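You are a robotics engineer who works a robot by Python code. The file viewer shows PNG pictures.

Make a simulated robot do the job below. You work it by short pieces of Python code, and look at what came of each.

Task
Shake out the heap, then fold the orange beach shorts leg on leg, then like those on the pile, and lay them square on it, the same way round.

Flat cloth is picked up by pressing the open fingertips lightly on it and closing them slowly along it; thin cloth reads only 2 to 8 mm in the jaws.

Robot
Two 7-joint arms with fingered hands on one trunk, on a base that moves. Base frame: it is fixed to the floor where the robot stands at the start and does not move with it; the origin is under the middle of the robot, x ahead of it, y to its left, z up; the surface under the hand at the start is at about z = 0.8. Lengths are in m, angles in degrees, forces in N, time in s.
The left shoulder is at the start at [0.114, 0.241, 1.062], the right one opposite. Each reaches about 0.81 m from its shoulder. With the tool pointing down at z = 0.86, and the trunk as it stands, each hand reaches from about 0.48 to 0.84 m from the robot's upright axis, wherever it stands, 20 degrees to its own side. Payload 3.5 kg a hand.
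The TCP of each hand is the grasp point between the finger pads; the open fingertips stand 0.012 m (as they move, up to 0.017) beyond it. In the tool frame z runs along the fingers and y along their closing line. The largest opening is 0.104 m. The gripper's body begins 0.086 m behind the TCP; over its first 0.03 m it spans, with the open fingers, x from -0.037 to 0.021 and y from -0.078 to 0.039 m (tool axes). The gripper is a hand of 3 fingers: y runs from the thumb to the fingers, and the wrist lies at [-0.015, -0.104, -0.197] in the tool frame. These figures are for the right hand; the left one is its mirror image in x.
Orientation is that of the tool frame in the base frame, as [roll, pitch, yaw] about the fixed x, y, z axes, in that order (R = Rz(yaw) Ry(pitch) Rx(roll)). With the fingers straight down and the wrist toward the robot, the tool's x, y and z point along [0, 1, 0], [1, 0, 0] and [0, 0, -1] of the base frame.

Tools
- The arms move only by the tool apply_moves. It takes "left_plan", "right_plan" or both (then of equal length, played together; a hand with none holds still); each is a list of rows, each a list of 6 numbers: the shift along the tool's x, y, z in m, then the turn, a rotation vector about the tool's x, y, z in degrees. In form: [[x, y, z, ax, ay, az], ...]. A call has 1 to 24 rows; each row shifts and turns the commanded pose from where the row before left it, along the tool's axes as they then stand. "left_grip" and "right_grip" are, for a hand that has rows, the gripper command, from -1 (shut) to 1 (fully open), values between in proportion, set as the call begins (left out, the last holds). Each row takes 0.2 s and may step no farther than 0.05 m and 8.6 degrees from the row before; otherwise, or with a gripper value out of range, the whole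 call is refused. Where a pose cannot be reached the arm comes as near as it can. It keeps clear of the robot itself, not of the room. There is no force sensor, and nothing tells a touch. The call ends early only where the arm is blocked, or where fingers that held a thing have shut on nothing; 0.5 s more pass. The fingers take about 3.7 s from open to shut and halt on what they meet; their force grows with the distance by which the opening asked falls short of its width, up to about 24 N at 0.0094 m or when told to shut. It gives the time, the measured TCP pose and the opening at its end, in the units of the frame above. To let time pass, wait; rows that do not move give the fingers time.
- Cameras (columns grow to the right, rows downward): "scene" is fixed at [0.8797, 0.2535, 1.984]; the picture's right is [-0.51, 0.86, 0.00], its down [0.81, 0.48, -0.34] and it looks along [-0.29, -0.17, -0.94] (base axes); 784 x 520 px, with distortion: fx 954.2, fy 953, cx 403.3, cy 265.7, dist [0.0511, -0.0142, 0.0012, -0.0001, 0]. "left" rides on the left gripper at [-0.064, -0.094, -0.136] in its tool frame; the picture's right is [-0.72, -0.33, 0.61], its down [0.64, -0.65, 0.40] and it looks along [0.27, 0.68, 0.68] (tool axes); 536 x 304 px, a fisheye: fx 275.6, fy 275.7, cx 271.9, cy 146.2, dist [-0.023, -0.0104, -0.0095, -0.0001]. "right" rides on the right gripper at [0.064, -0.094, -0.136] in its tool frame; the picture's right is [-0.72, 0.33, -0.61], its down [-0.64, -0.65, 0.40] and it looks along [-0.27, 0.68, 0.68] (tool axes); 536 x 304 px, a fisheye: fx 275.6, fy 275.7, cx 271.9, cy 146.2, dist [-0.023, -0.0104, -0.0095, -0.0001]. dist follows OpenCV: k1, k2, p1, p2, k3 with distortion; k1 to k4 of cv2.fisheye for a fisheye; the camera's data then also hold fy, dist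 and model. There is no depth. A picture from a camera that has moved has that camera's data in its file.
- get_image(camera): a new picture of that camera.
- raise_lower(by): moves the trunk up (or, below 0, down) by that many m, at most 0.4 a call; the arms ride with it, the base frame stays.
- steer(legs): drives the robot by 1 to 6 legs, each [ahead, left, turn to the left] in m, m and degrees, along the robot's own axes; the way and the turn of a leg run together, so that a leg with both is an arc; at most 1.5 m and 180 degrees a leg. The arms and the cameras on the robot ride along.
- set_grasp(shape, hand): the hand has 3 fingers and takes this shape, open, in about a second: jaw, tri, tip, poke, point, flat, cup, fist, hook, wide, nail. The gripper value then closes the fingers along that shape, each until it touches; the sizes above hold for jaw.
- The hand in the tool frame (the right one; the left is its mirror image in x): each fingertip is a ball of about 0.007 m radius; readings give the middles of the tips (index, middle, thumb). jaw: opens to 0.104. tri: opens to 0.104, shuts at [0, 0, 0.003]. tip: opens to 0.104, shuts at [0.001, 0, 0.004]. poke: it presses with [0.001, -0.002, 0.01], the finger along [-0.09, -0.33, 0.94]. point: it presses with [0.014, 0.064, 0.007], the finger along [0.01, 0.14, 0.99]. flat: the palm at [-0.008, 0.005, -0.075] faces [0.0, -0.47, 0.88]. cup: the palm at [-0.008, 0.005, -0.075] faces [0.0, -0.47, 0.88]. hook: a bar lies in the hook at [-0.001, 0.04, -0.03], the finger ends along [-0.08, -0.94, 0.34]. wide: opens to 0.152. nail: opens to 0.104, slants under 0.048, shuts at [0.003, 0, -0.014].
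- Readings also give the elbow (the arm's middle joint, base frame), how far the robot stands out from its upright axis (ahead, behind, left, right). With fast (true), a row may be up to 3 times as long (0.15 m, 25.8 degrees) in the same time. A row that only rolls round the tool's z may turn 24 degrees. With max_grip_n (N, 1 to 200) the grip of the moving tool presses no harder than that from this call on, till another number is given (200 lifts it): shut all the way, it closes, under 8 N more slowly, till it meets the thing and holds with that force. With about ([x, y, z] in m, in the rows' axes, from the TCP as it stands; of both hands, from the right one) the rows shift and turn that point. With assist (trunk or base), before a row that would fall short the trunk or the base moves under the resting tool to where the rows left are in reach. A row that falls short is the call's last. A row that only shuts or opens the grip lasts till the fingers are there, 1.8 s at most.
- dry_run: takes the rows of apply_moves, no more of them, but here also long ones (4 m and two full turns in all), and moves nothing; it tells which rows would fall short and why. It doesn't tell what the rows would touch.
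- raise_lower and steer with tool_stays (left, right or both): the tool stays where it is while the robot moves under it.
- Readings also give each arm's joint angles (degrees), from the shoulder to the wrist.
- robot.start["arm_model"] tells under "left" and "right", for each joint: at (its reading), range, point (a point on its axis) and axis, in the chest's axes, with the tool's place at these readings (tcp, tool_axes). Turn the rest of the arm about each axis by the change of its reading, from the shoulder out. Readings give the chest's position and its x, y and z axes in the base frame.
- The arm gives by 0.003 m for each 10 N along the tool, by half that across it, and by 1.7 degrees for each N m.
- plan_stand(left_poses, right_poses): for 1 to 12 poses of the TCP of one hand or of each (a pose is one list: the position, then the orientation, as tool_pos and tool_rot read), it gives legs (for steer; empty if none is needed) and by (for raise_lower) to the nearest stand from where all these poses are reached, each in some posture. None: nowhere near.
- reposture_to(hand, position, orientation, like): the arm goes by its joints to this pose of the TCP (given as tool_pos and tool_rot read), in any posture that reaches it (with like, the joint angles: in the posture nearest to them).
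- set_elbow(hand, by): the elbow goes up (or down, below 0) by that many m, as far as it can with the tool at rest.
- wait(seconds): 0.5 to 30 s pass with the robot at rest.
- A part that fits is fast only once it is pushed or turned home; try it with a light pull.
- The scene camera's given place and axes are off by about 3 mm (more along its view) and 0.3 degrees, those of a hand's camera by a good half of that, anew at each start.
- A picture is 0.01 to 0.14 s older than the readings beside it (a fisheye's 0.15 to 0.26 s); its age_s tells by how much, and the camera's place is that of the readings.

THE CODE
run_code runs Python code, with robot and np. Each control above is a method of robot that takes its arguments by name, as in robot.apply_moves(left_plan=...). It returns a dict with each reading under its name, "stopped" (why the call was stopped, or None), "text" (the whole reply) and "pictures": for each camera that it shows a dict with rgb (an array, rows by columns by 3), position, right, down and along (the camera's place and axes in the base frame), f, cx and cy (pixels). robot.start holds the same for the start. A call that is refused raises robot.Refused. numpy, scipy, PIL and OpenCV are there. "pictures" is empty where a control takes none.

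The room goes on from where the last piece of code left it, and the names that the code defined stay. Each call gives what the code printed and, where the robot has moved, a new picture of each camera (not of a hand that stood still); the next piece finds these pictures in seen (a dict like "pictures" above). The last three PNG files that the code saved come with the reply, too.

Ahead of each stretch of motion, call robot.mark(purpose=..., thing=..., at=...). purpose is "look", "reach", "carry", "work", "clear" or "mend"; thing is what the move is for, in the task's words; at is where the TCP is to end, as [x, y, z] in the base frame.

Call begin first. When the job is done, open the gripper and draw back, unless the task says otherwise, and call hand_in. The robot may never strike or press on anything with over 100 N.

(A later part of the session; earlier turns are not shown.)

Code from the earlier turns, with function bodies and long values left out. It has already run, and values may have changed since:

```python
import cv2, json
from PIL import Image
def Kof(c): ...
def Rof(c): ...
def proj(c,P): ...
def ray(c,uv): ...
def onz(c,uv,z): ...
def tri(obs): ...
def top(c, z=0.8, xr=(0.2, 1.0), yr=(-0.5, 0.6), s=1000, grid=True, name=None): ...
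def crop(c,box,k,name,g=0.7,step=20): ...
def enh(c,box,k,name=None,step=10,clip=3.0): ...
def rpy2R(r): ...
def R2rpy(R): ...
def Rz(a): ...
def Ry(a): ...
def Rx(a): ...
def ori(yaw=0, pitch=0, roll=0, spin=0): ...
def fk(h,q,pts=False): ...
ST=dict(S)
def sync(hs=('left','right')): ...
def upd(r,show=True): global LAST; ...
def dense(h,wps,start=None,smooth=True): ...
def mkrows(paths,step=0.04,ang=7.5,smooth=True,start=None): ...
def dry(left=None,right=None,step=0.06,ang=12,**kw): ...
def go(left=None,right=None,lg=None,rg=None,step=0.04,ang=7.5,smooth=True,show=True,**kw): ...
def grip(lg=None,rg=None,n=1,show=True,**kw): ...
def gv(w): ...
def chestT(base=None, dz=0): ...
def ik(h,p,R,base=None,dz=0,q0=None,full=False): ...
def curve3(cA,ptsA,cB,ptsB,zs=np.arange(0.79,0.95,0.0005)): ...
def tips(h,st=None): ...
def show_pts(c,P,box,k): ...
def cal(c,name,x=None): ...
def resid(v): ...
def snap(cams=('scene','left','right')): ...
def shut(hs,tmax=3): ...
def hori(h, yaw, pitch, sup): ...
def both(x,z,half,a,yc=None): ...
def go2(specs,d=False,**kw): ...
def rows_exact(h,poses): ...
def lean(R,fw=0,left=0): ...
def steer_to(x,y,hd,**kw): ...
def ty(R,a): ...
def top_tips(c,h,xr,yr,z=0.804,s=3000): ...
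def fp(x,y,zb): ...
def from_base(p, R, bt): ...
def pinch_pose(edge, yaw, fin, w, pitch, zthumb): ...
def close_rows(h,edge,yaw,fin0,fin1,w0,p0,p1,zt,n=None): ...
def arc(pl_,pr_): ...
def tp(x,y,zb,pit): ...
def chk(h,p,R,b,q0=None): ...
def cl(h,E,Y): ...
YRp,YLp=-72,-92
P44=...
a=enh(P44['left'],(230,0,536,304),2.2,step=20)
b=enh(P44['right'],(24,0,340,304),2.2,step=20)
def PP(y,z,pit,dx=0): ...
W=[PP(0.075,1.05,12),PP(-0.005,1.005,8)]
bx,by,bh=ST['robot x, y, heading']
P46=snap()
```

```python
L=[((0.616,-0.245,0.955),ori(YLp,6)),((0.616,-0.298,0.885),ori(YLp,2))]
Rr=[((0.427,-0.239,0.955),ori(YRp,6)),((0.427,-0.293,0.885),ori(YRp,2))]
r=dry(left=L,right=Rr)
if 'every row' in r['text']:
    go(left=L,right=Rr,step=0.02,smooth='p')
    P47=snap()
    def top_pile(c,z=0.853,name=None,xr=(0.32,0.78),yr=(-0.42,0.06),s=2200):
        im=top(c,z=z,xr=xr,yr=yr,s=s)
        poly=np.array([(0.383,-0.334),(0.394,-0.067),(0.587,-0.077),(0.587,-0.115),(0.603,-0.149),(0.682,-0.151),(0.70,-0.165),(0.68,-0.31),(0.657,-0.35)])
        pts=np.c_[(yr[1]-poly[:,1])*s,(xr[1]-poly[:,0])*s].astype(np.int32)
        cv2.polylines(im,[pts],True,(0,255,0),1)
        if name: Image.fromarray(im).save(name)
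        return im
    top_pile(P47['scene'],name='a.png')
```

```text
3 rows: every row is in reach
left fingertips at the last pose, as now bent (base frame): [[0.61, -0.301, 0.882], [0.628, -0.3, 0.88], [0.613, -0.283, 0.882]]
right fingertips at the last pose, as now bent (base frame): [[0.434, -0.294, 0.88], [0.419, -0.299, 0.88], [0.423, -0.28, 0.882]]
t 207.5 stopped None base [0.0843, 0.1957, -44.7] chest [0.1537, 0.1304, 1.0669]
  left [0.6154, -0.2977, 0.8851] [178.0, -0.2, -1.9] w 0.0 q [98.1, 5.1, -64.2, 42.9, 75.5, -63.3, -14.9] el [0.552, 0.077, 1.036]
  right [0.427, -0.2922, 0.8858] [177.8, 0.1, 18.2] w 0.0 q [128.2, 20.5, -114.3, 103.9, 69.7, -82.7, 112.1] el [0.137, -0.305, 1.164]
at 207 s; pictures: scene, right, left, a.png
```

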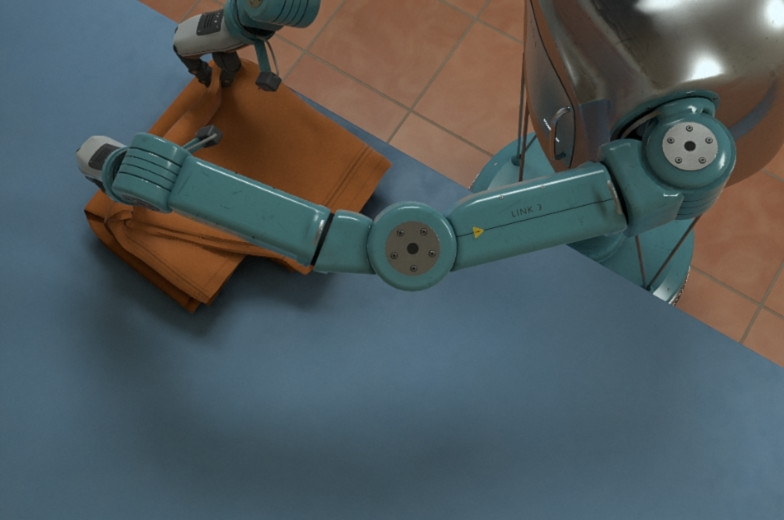

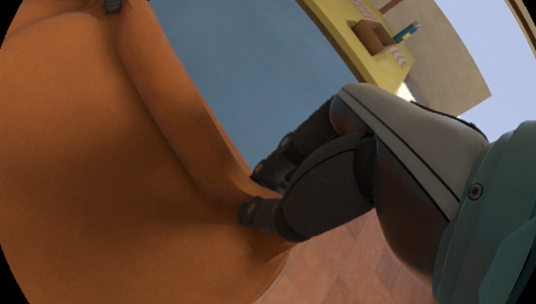

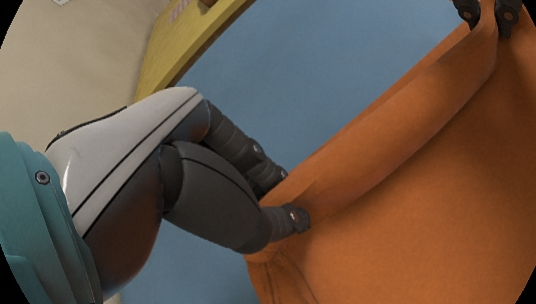

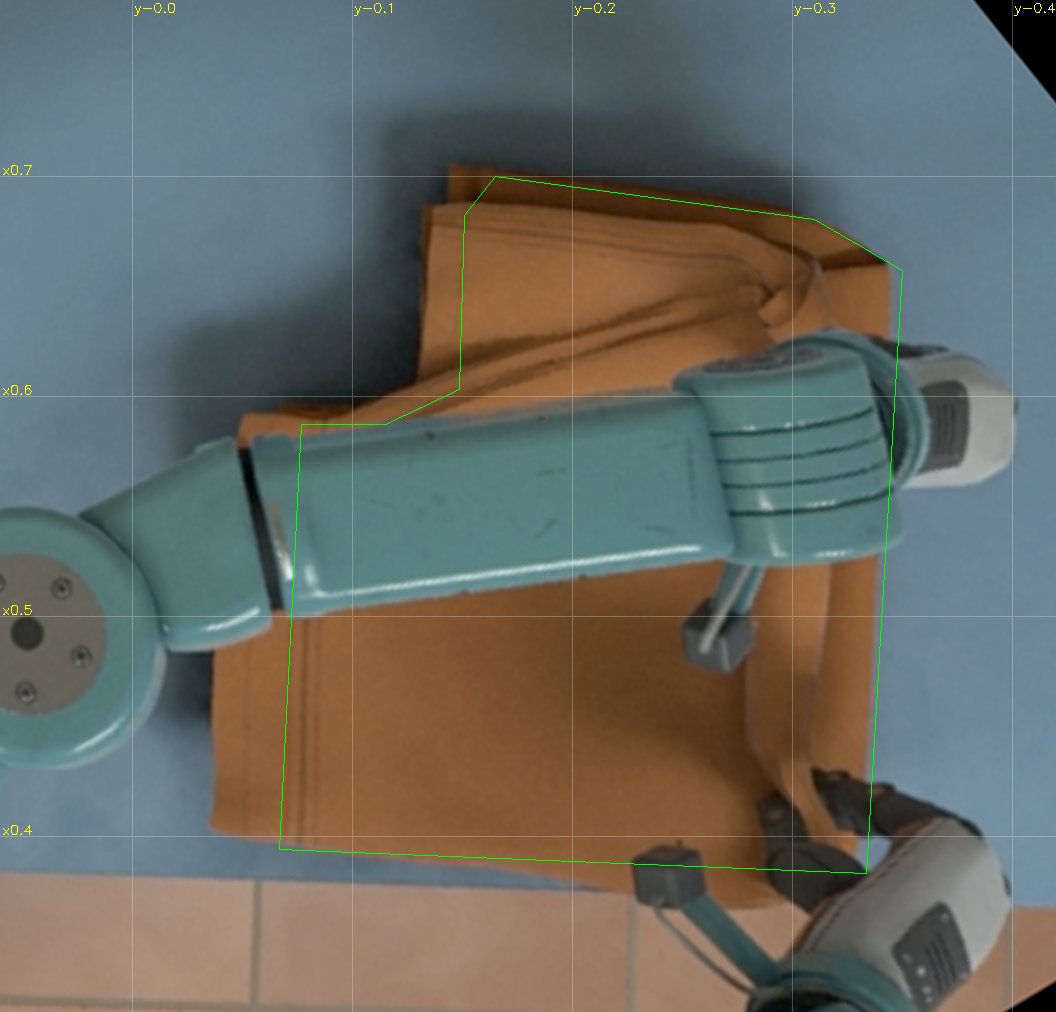

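```python
L=[((0.616,-0.314,0.88),ori(YLp,3)),((0.616,-0.322,0.868),ori(YLp,3))]
Rr=[((0.427,-0.307,0.88),ori(YRp,0)),((0.427,-0.315,0.868),ori(YRp,0))]
r=dry(left=L,right=Rr)
if 'every row' in r['text']:
    go(left=L,right=Rr,step=0.01,smooth='p')
    P48=snap();top_pile(P48['scene'],name='a.png')
```

```text
1 rows: every row is in reach
left fingertips at the last pose, as now bent (base frame): [[0.61, -0.325, 0.865], [0.628, -0.324, 0.864], [0.613, -0.307, 0.865]]
right fingertips at the last pose, as now bent (base frame): [[0.434, -0.316, 0.863], [0.42, -0.321, 0.863], [0.423, -0.302, 0.865]]
t 208.7 stopped None base [0.0843, 0.1957, -44.8] chest [0.153, 0.1314, 1.0672]
  left [0.6154, -0.3203, 0.8728] [177.0, -0.1, -1.9] w 0.0 q [99.7, -3.7, -61.9, 25.4, 77.4, -59.5, -24.8] el [0.518, 0.046, 1.045]
  right [0.4273, -0.3144, 0.8725] [179.8, -0.2, 17.8] w 0.0 q [125.8, 22.6, -114.8, 100.2, 69.2, -79.8, 108.2] el [0.13, -0.313, 1.151]
at 209 s; pictures: scene, right, left, a.png
```

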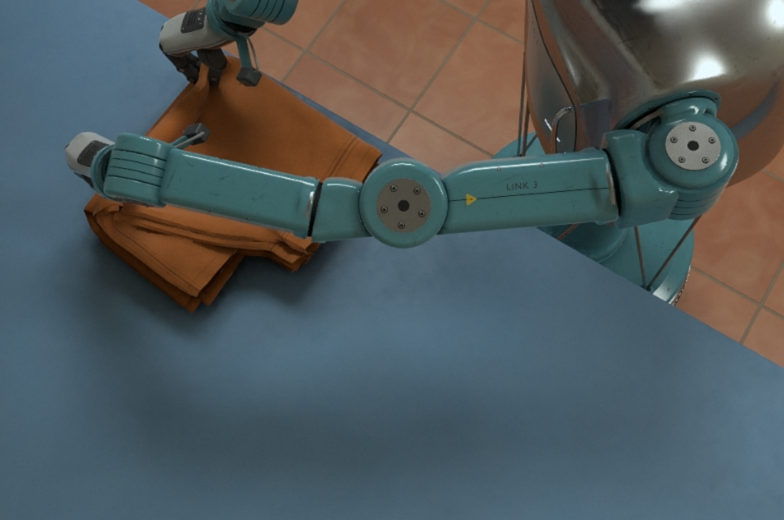

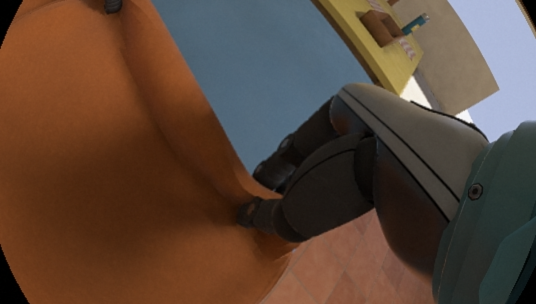

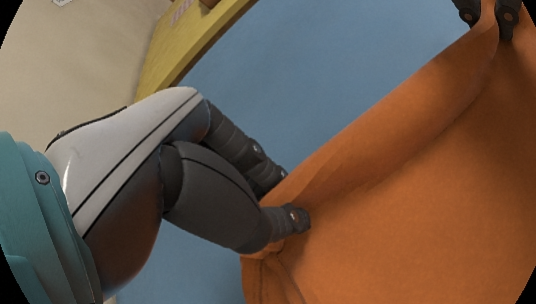

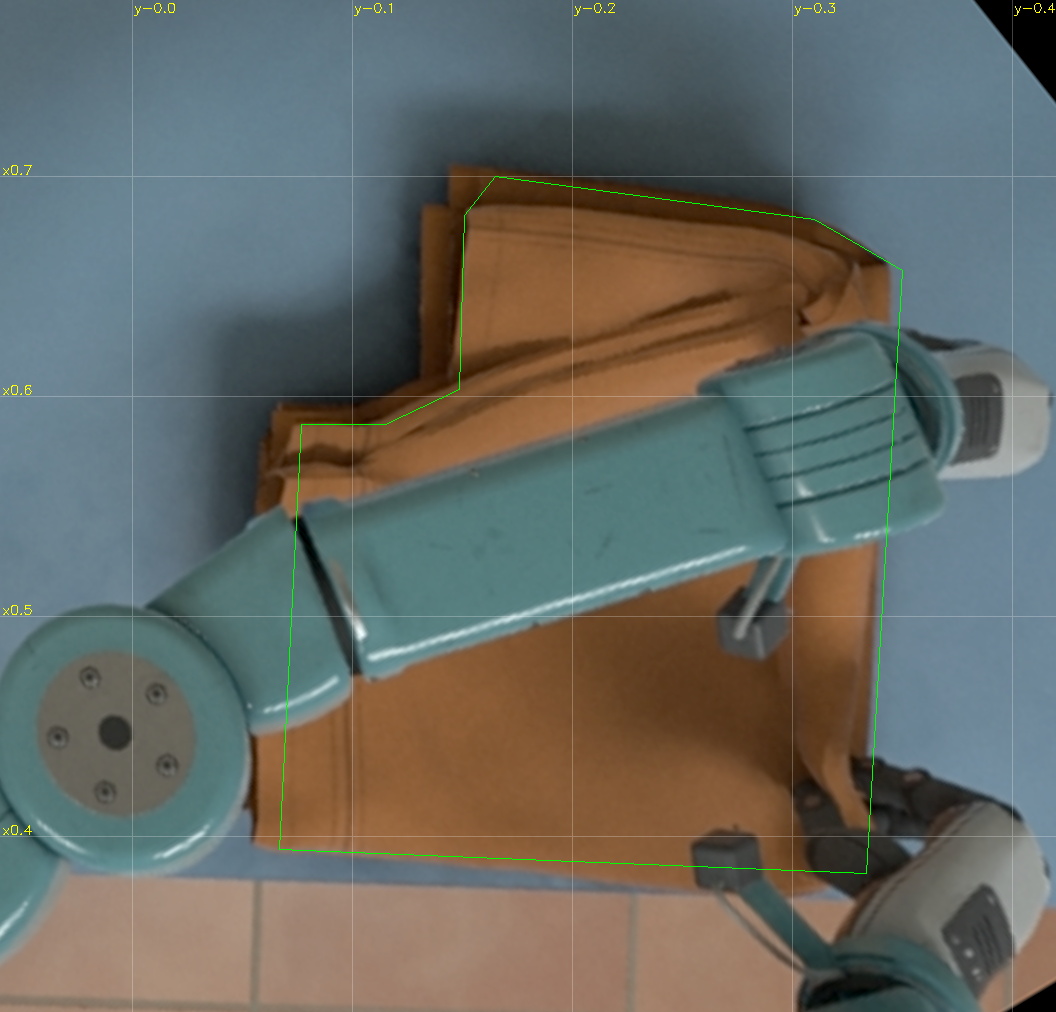

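```python
robot.mark(purpose='clear',thing='folded orange beach shorts on the pile',at=[0.40,-0.26,1.02])
L1=[((0.616,-0.326,0.878),ori(YLp,6)),((0.615,-0.340,0.884),ori(YLp,14))]
R1=[((0.429,-0.319,0.878),ori(YRp,2)),((0.434,-0.335,0.882),ori(YRp,8))]
L2=[((0.615,-0.338,0.95),ori(YLp,14))];R2=[((0.434,-0.333,0.95),ori(YRp,8))]
r=dry(left=L1+L2,right=R1+R2)
if 'every row' in r['text']:
    go(left=L1,right=R1,lg=gv(0.055),rg=gv(0.055),step=0.003,ang=2,show=False)
    go(left=L2,right=R2,step=0.022)
    P49=snap();top_pile(P49['scene'],name='a.png')
```

```text
3 rows: every row is in reach
left fingertips at the last pose, as now bent (base frame): [[0.609, -0.342, 0.947], [0.627, -0.341, 0.946], [0.613, -0.324, 0.944]]
right fingertips at the last pose, as now bent (base frame): [[0.441, -0.335, 0.946], [0.422, -0.341, 0.946], [0.43, -0.319, 0.944]]
t 213.6 stopped None base [0.0843, 0.1957, -44.8] chest [0.154, 0.1296, 1.0654]
  left [0.6148, -0.3366, 0.9503] [166.1, -0.1, -1.8] w 0.0557 q [103.2, 4.3, -65.4, 40.4, 82.8, -54.5, -16.9] el [0.55, 0.072, 1.06]
  right [0.4342, -0.3319, 0.951] [172.2, -0.1, 17.9] w 0.055 q [134.9, 22.1, -113.9, 99.8, 70.7, -83.6, 105.0] el [0.12, -0.3, 1.192]
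at 214 s; pictures: scene, right, left, a.png
```

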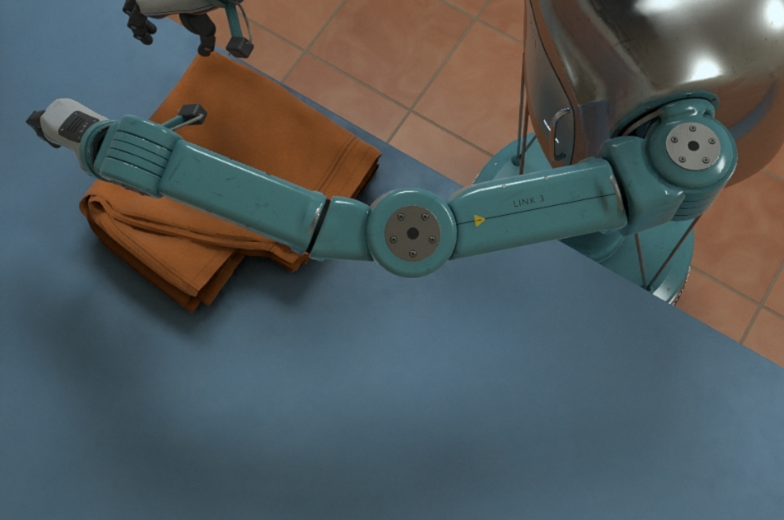

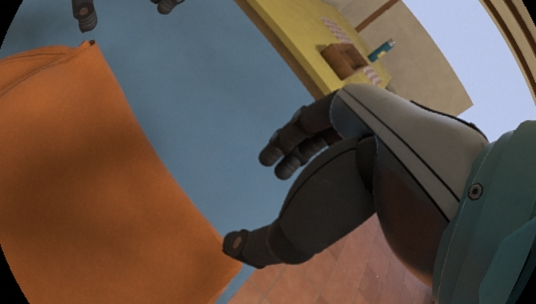

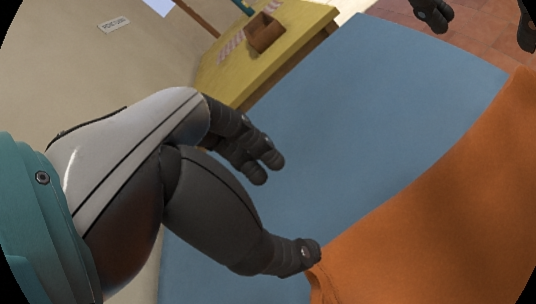

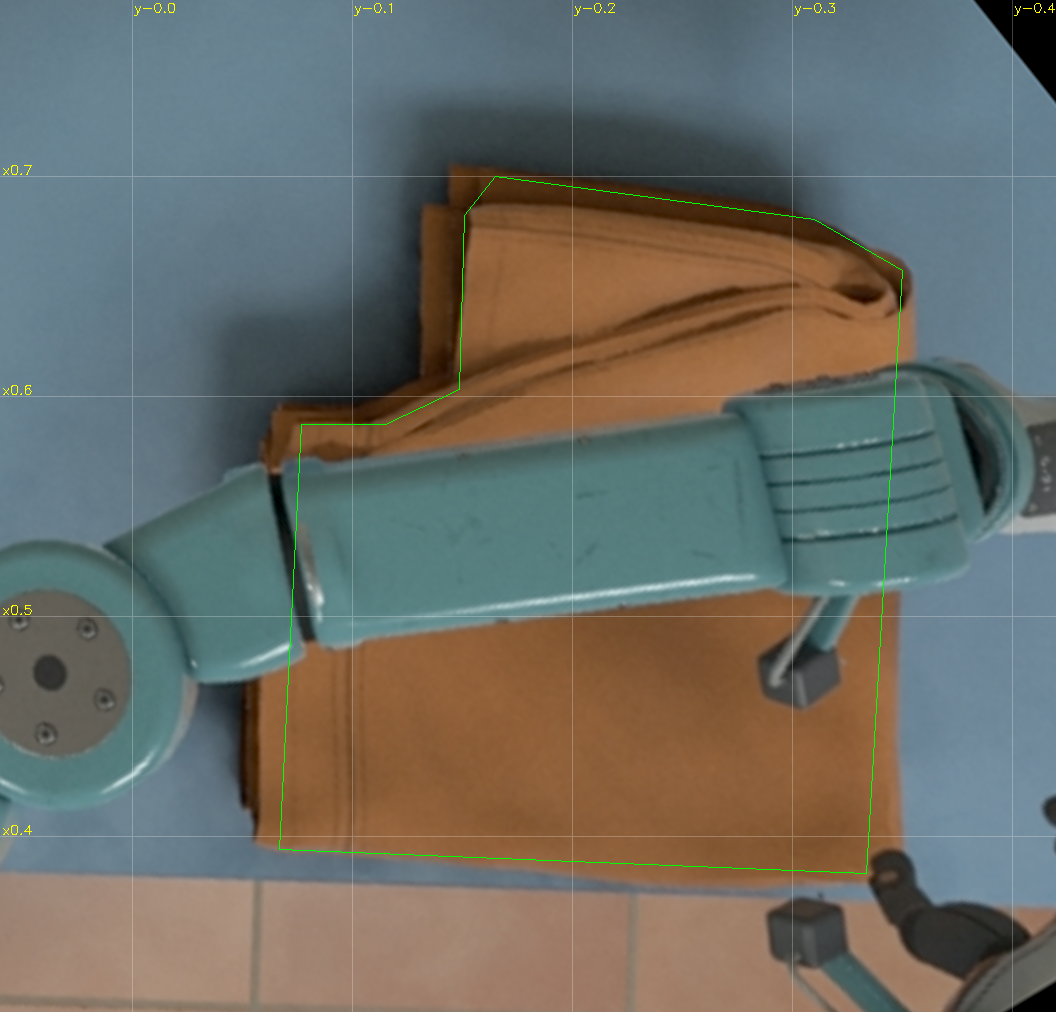

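```python
L=[((0.625,-0.20,1.03),ori(-85,10)),((0.62,0.10,1.06),ori(-70,0))]
Rr=[((0.38,-0.33,1.02),ori(-62,6)),((0.25,-0.32,1.06),ori(-45,0))]
r=dry(left=L,right=Rr)
if 'every row' in r['text']:
    robot.mark(purpose='clear',thing='the pile',at=[0.25,-0.32,1.06])
    go(left=L,right=Rr,lg=1,rg=1,step=0.04,smooth='p')
    P50=snap();top_pile(P50['scene'],name='a.png')
    crop(P50['scene'],(60,30,410,330),3.3,'b.png')
    crop(P50['left'],(250,0,536,200),4,'c.png')
```

```text
8 rows: every row is in reach
left fingertips at the last pose, as now bent (base frame): [[0.626, 0.066, 1.056], [0.642, 0.073, 1.056], [0.607, 0.135, 1.057]]
right fingertips at the last pose, as now bent (base frame): [[0.279, -0.339, 1.057], [0.267, -0.352, 1.057], [0.225, -0.294, 1.058]]
t 216.5 stopped None base [0.0843, 0.1957, -44.8] chest [0.1541, 0.1296, 1.0653]
  left [0.6196, 0.1019, 1.0597] [179.6, -0.1, 20.0] w 0.1037 q [114.2, 76.9, -56.2, 121.0, 100.6, -89.9, 22.5] el [0.602, 0.431, 1.09]
  right [0.2505, -0.3182, 1.0604] [179.9, 0.1, 44.9] w 0.1037 q [150.7, 62.1, -99.2, 123.4, 91.8, -86.6, 61.3] el [-0.093, -0.32, 1.175]
at 216 s; pictures: scene, right, left, a.png, b.png, c.png
```

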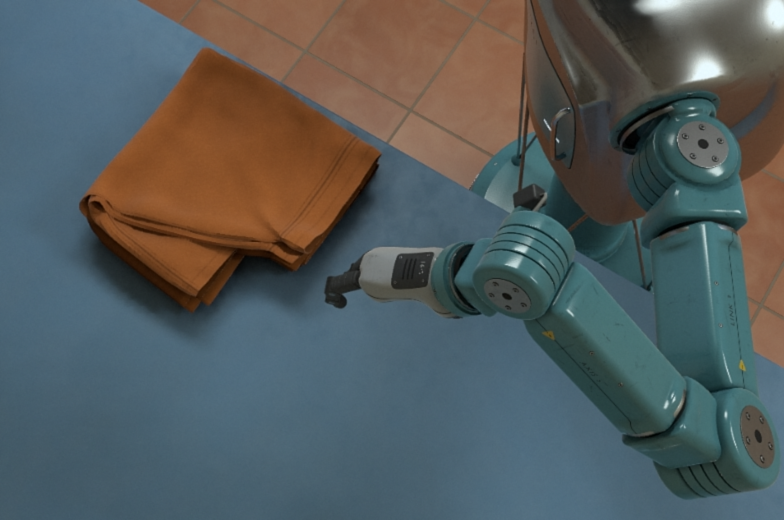

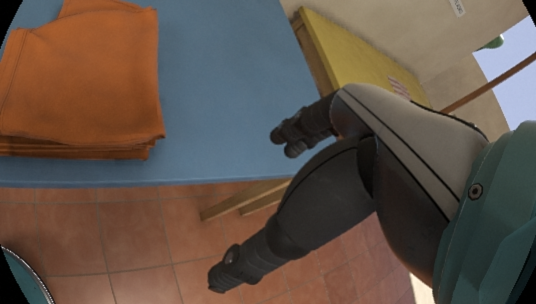

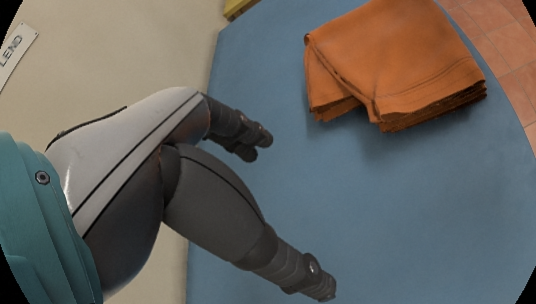

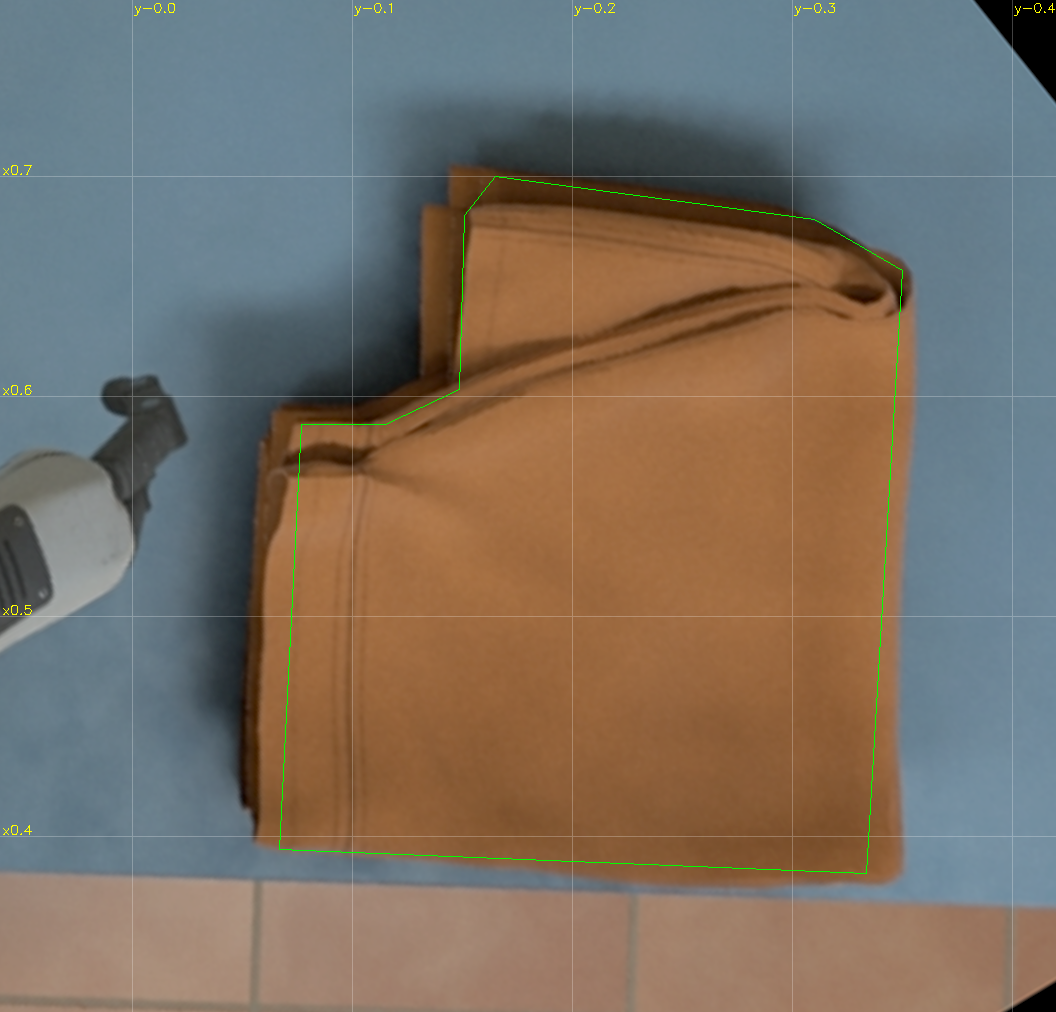

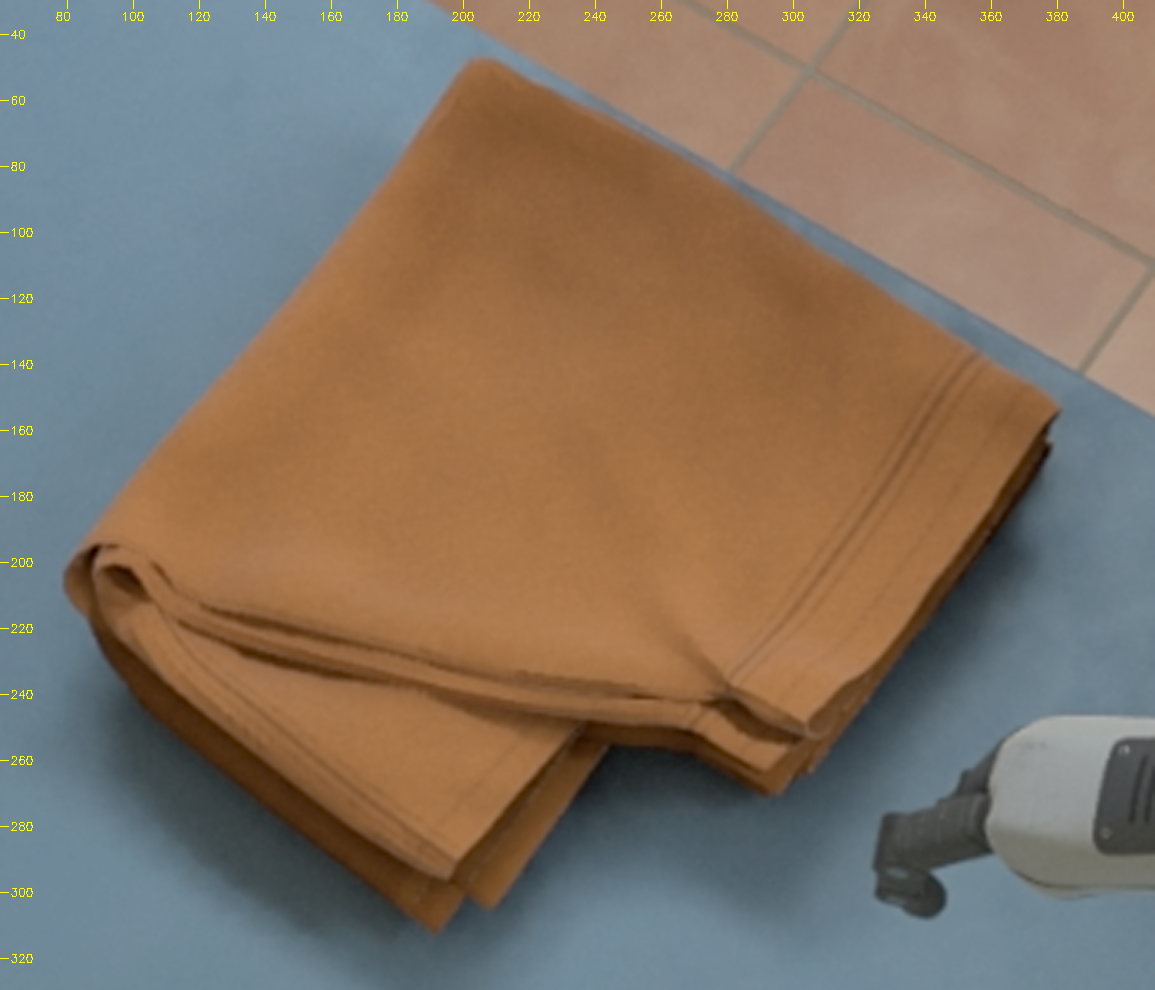

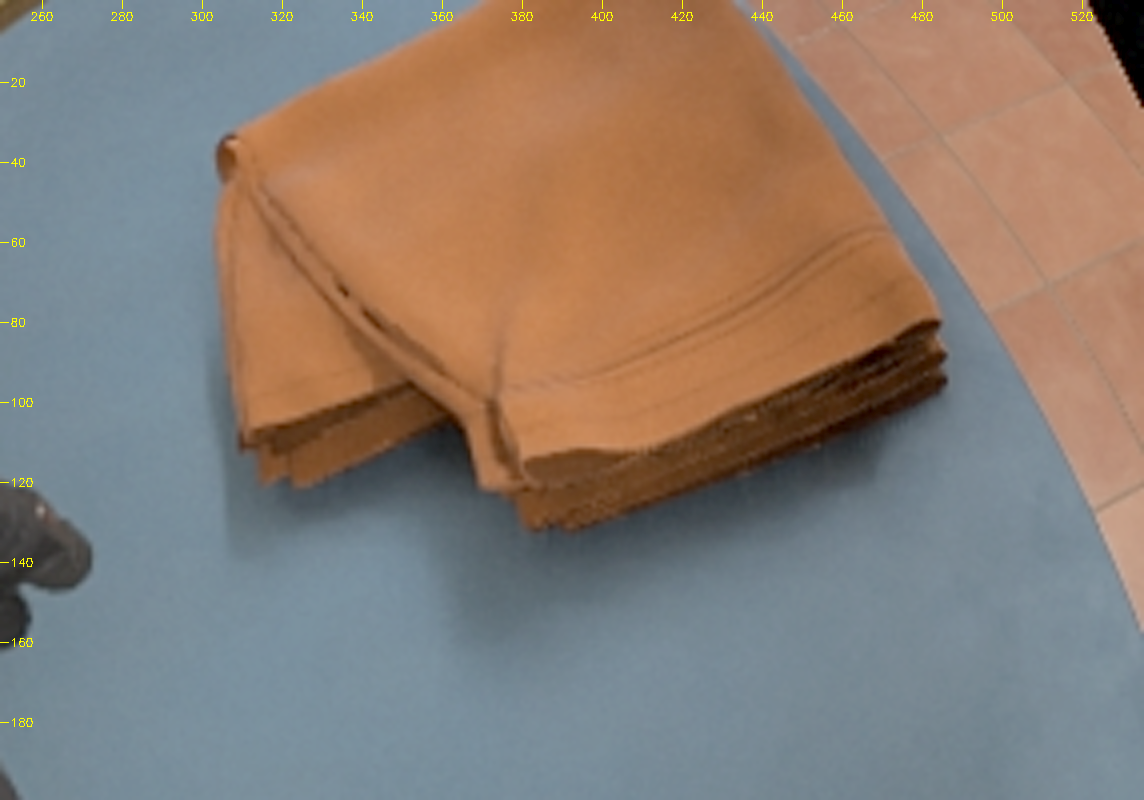

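Request:
hand_in()

```text
Handed in.
```

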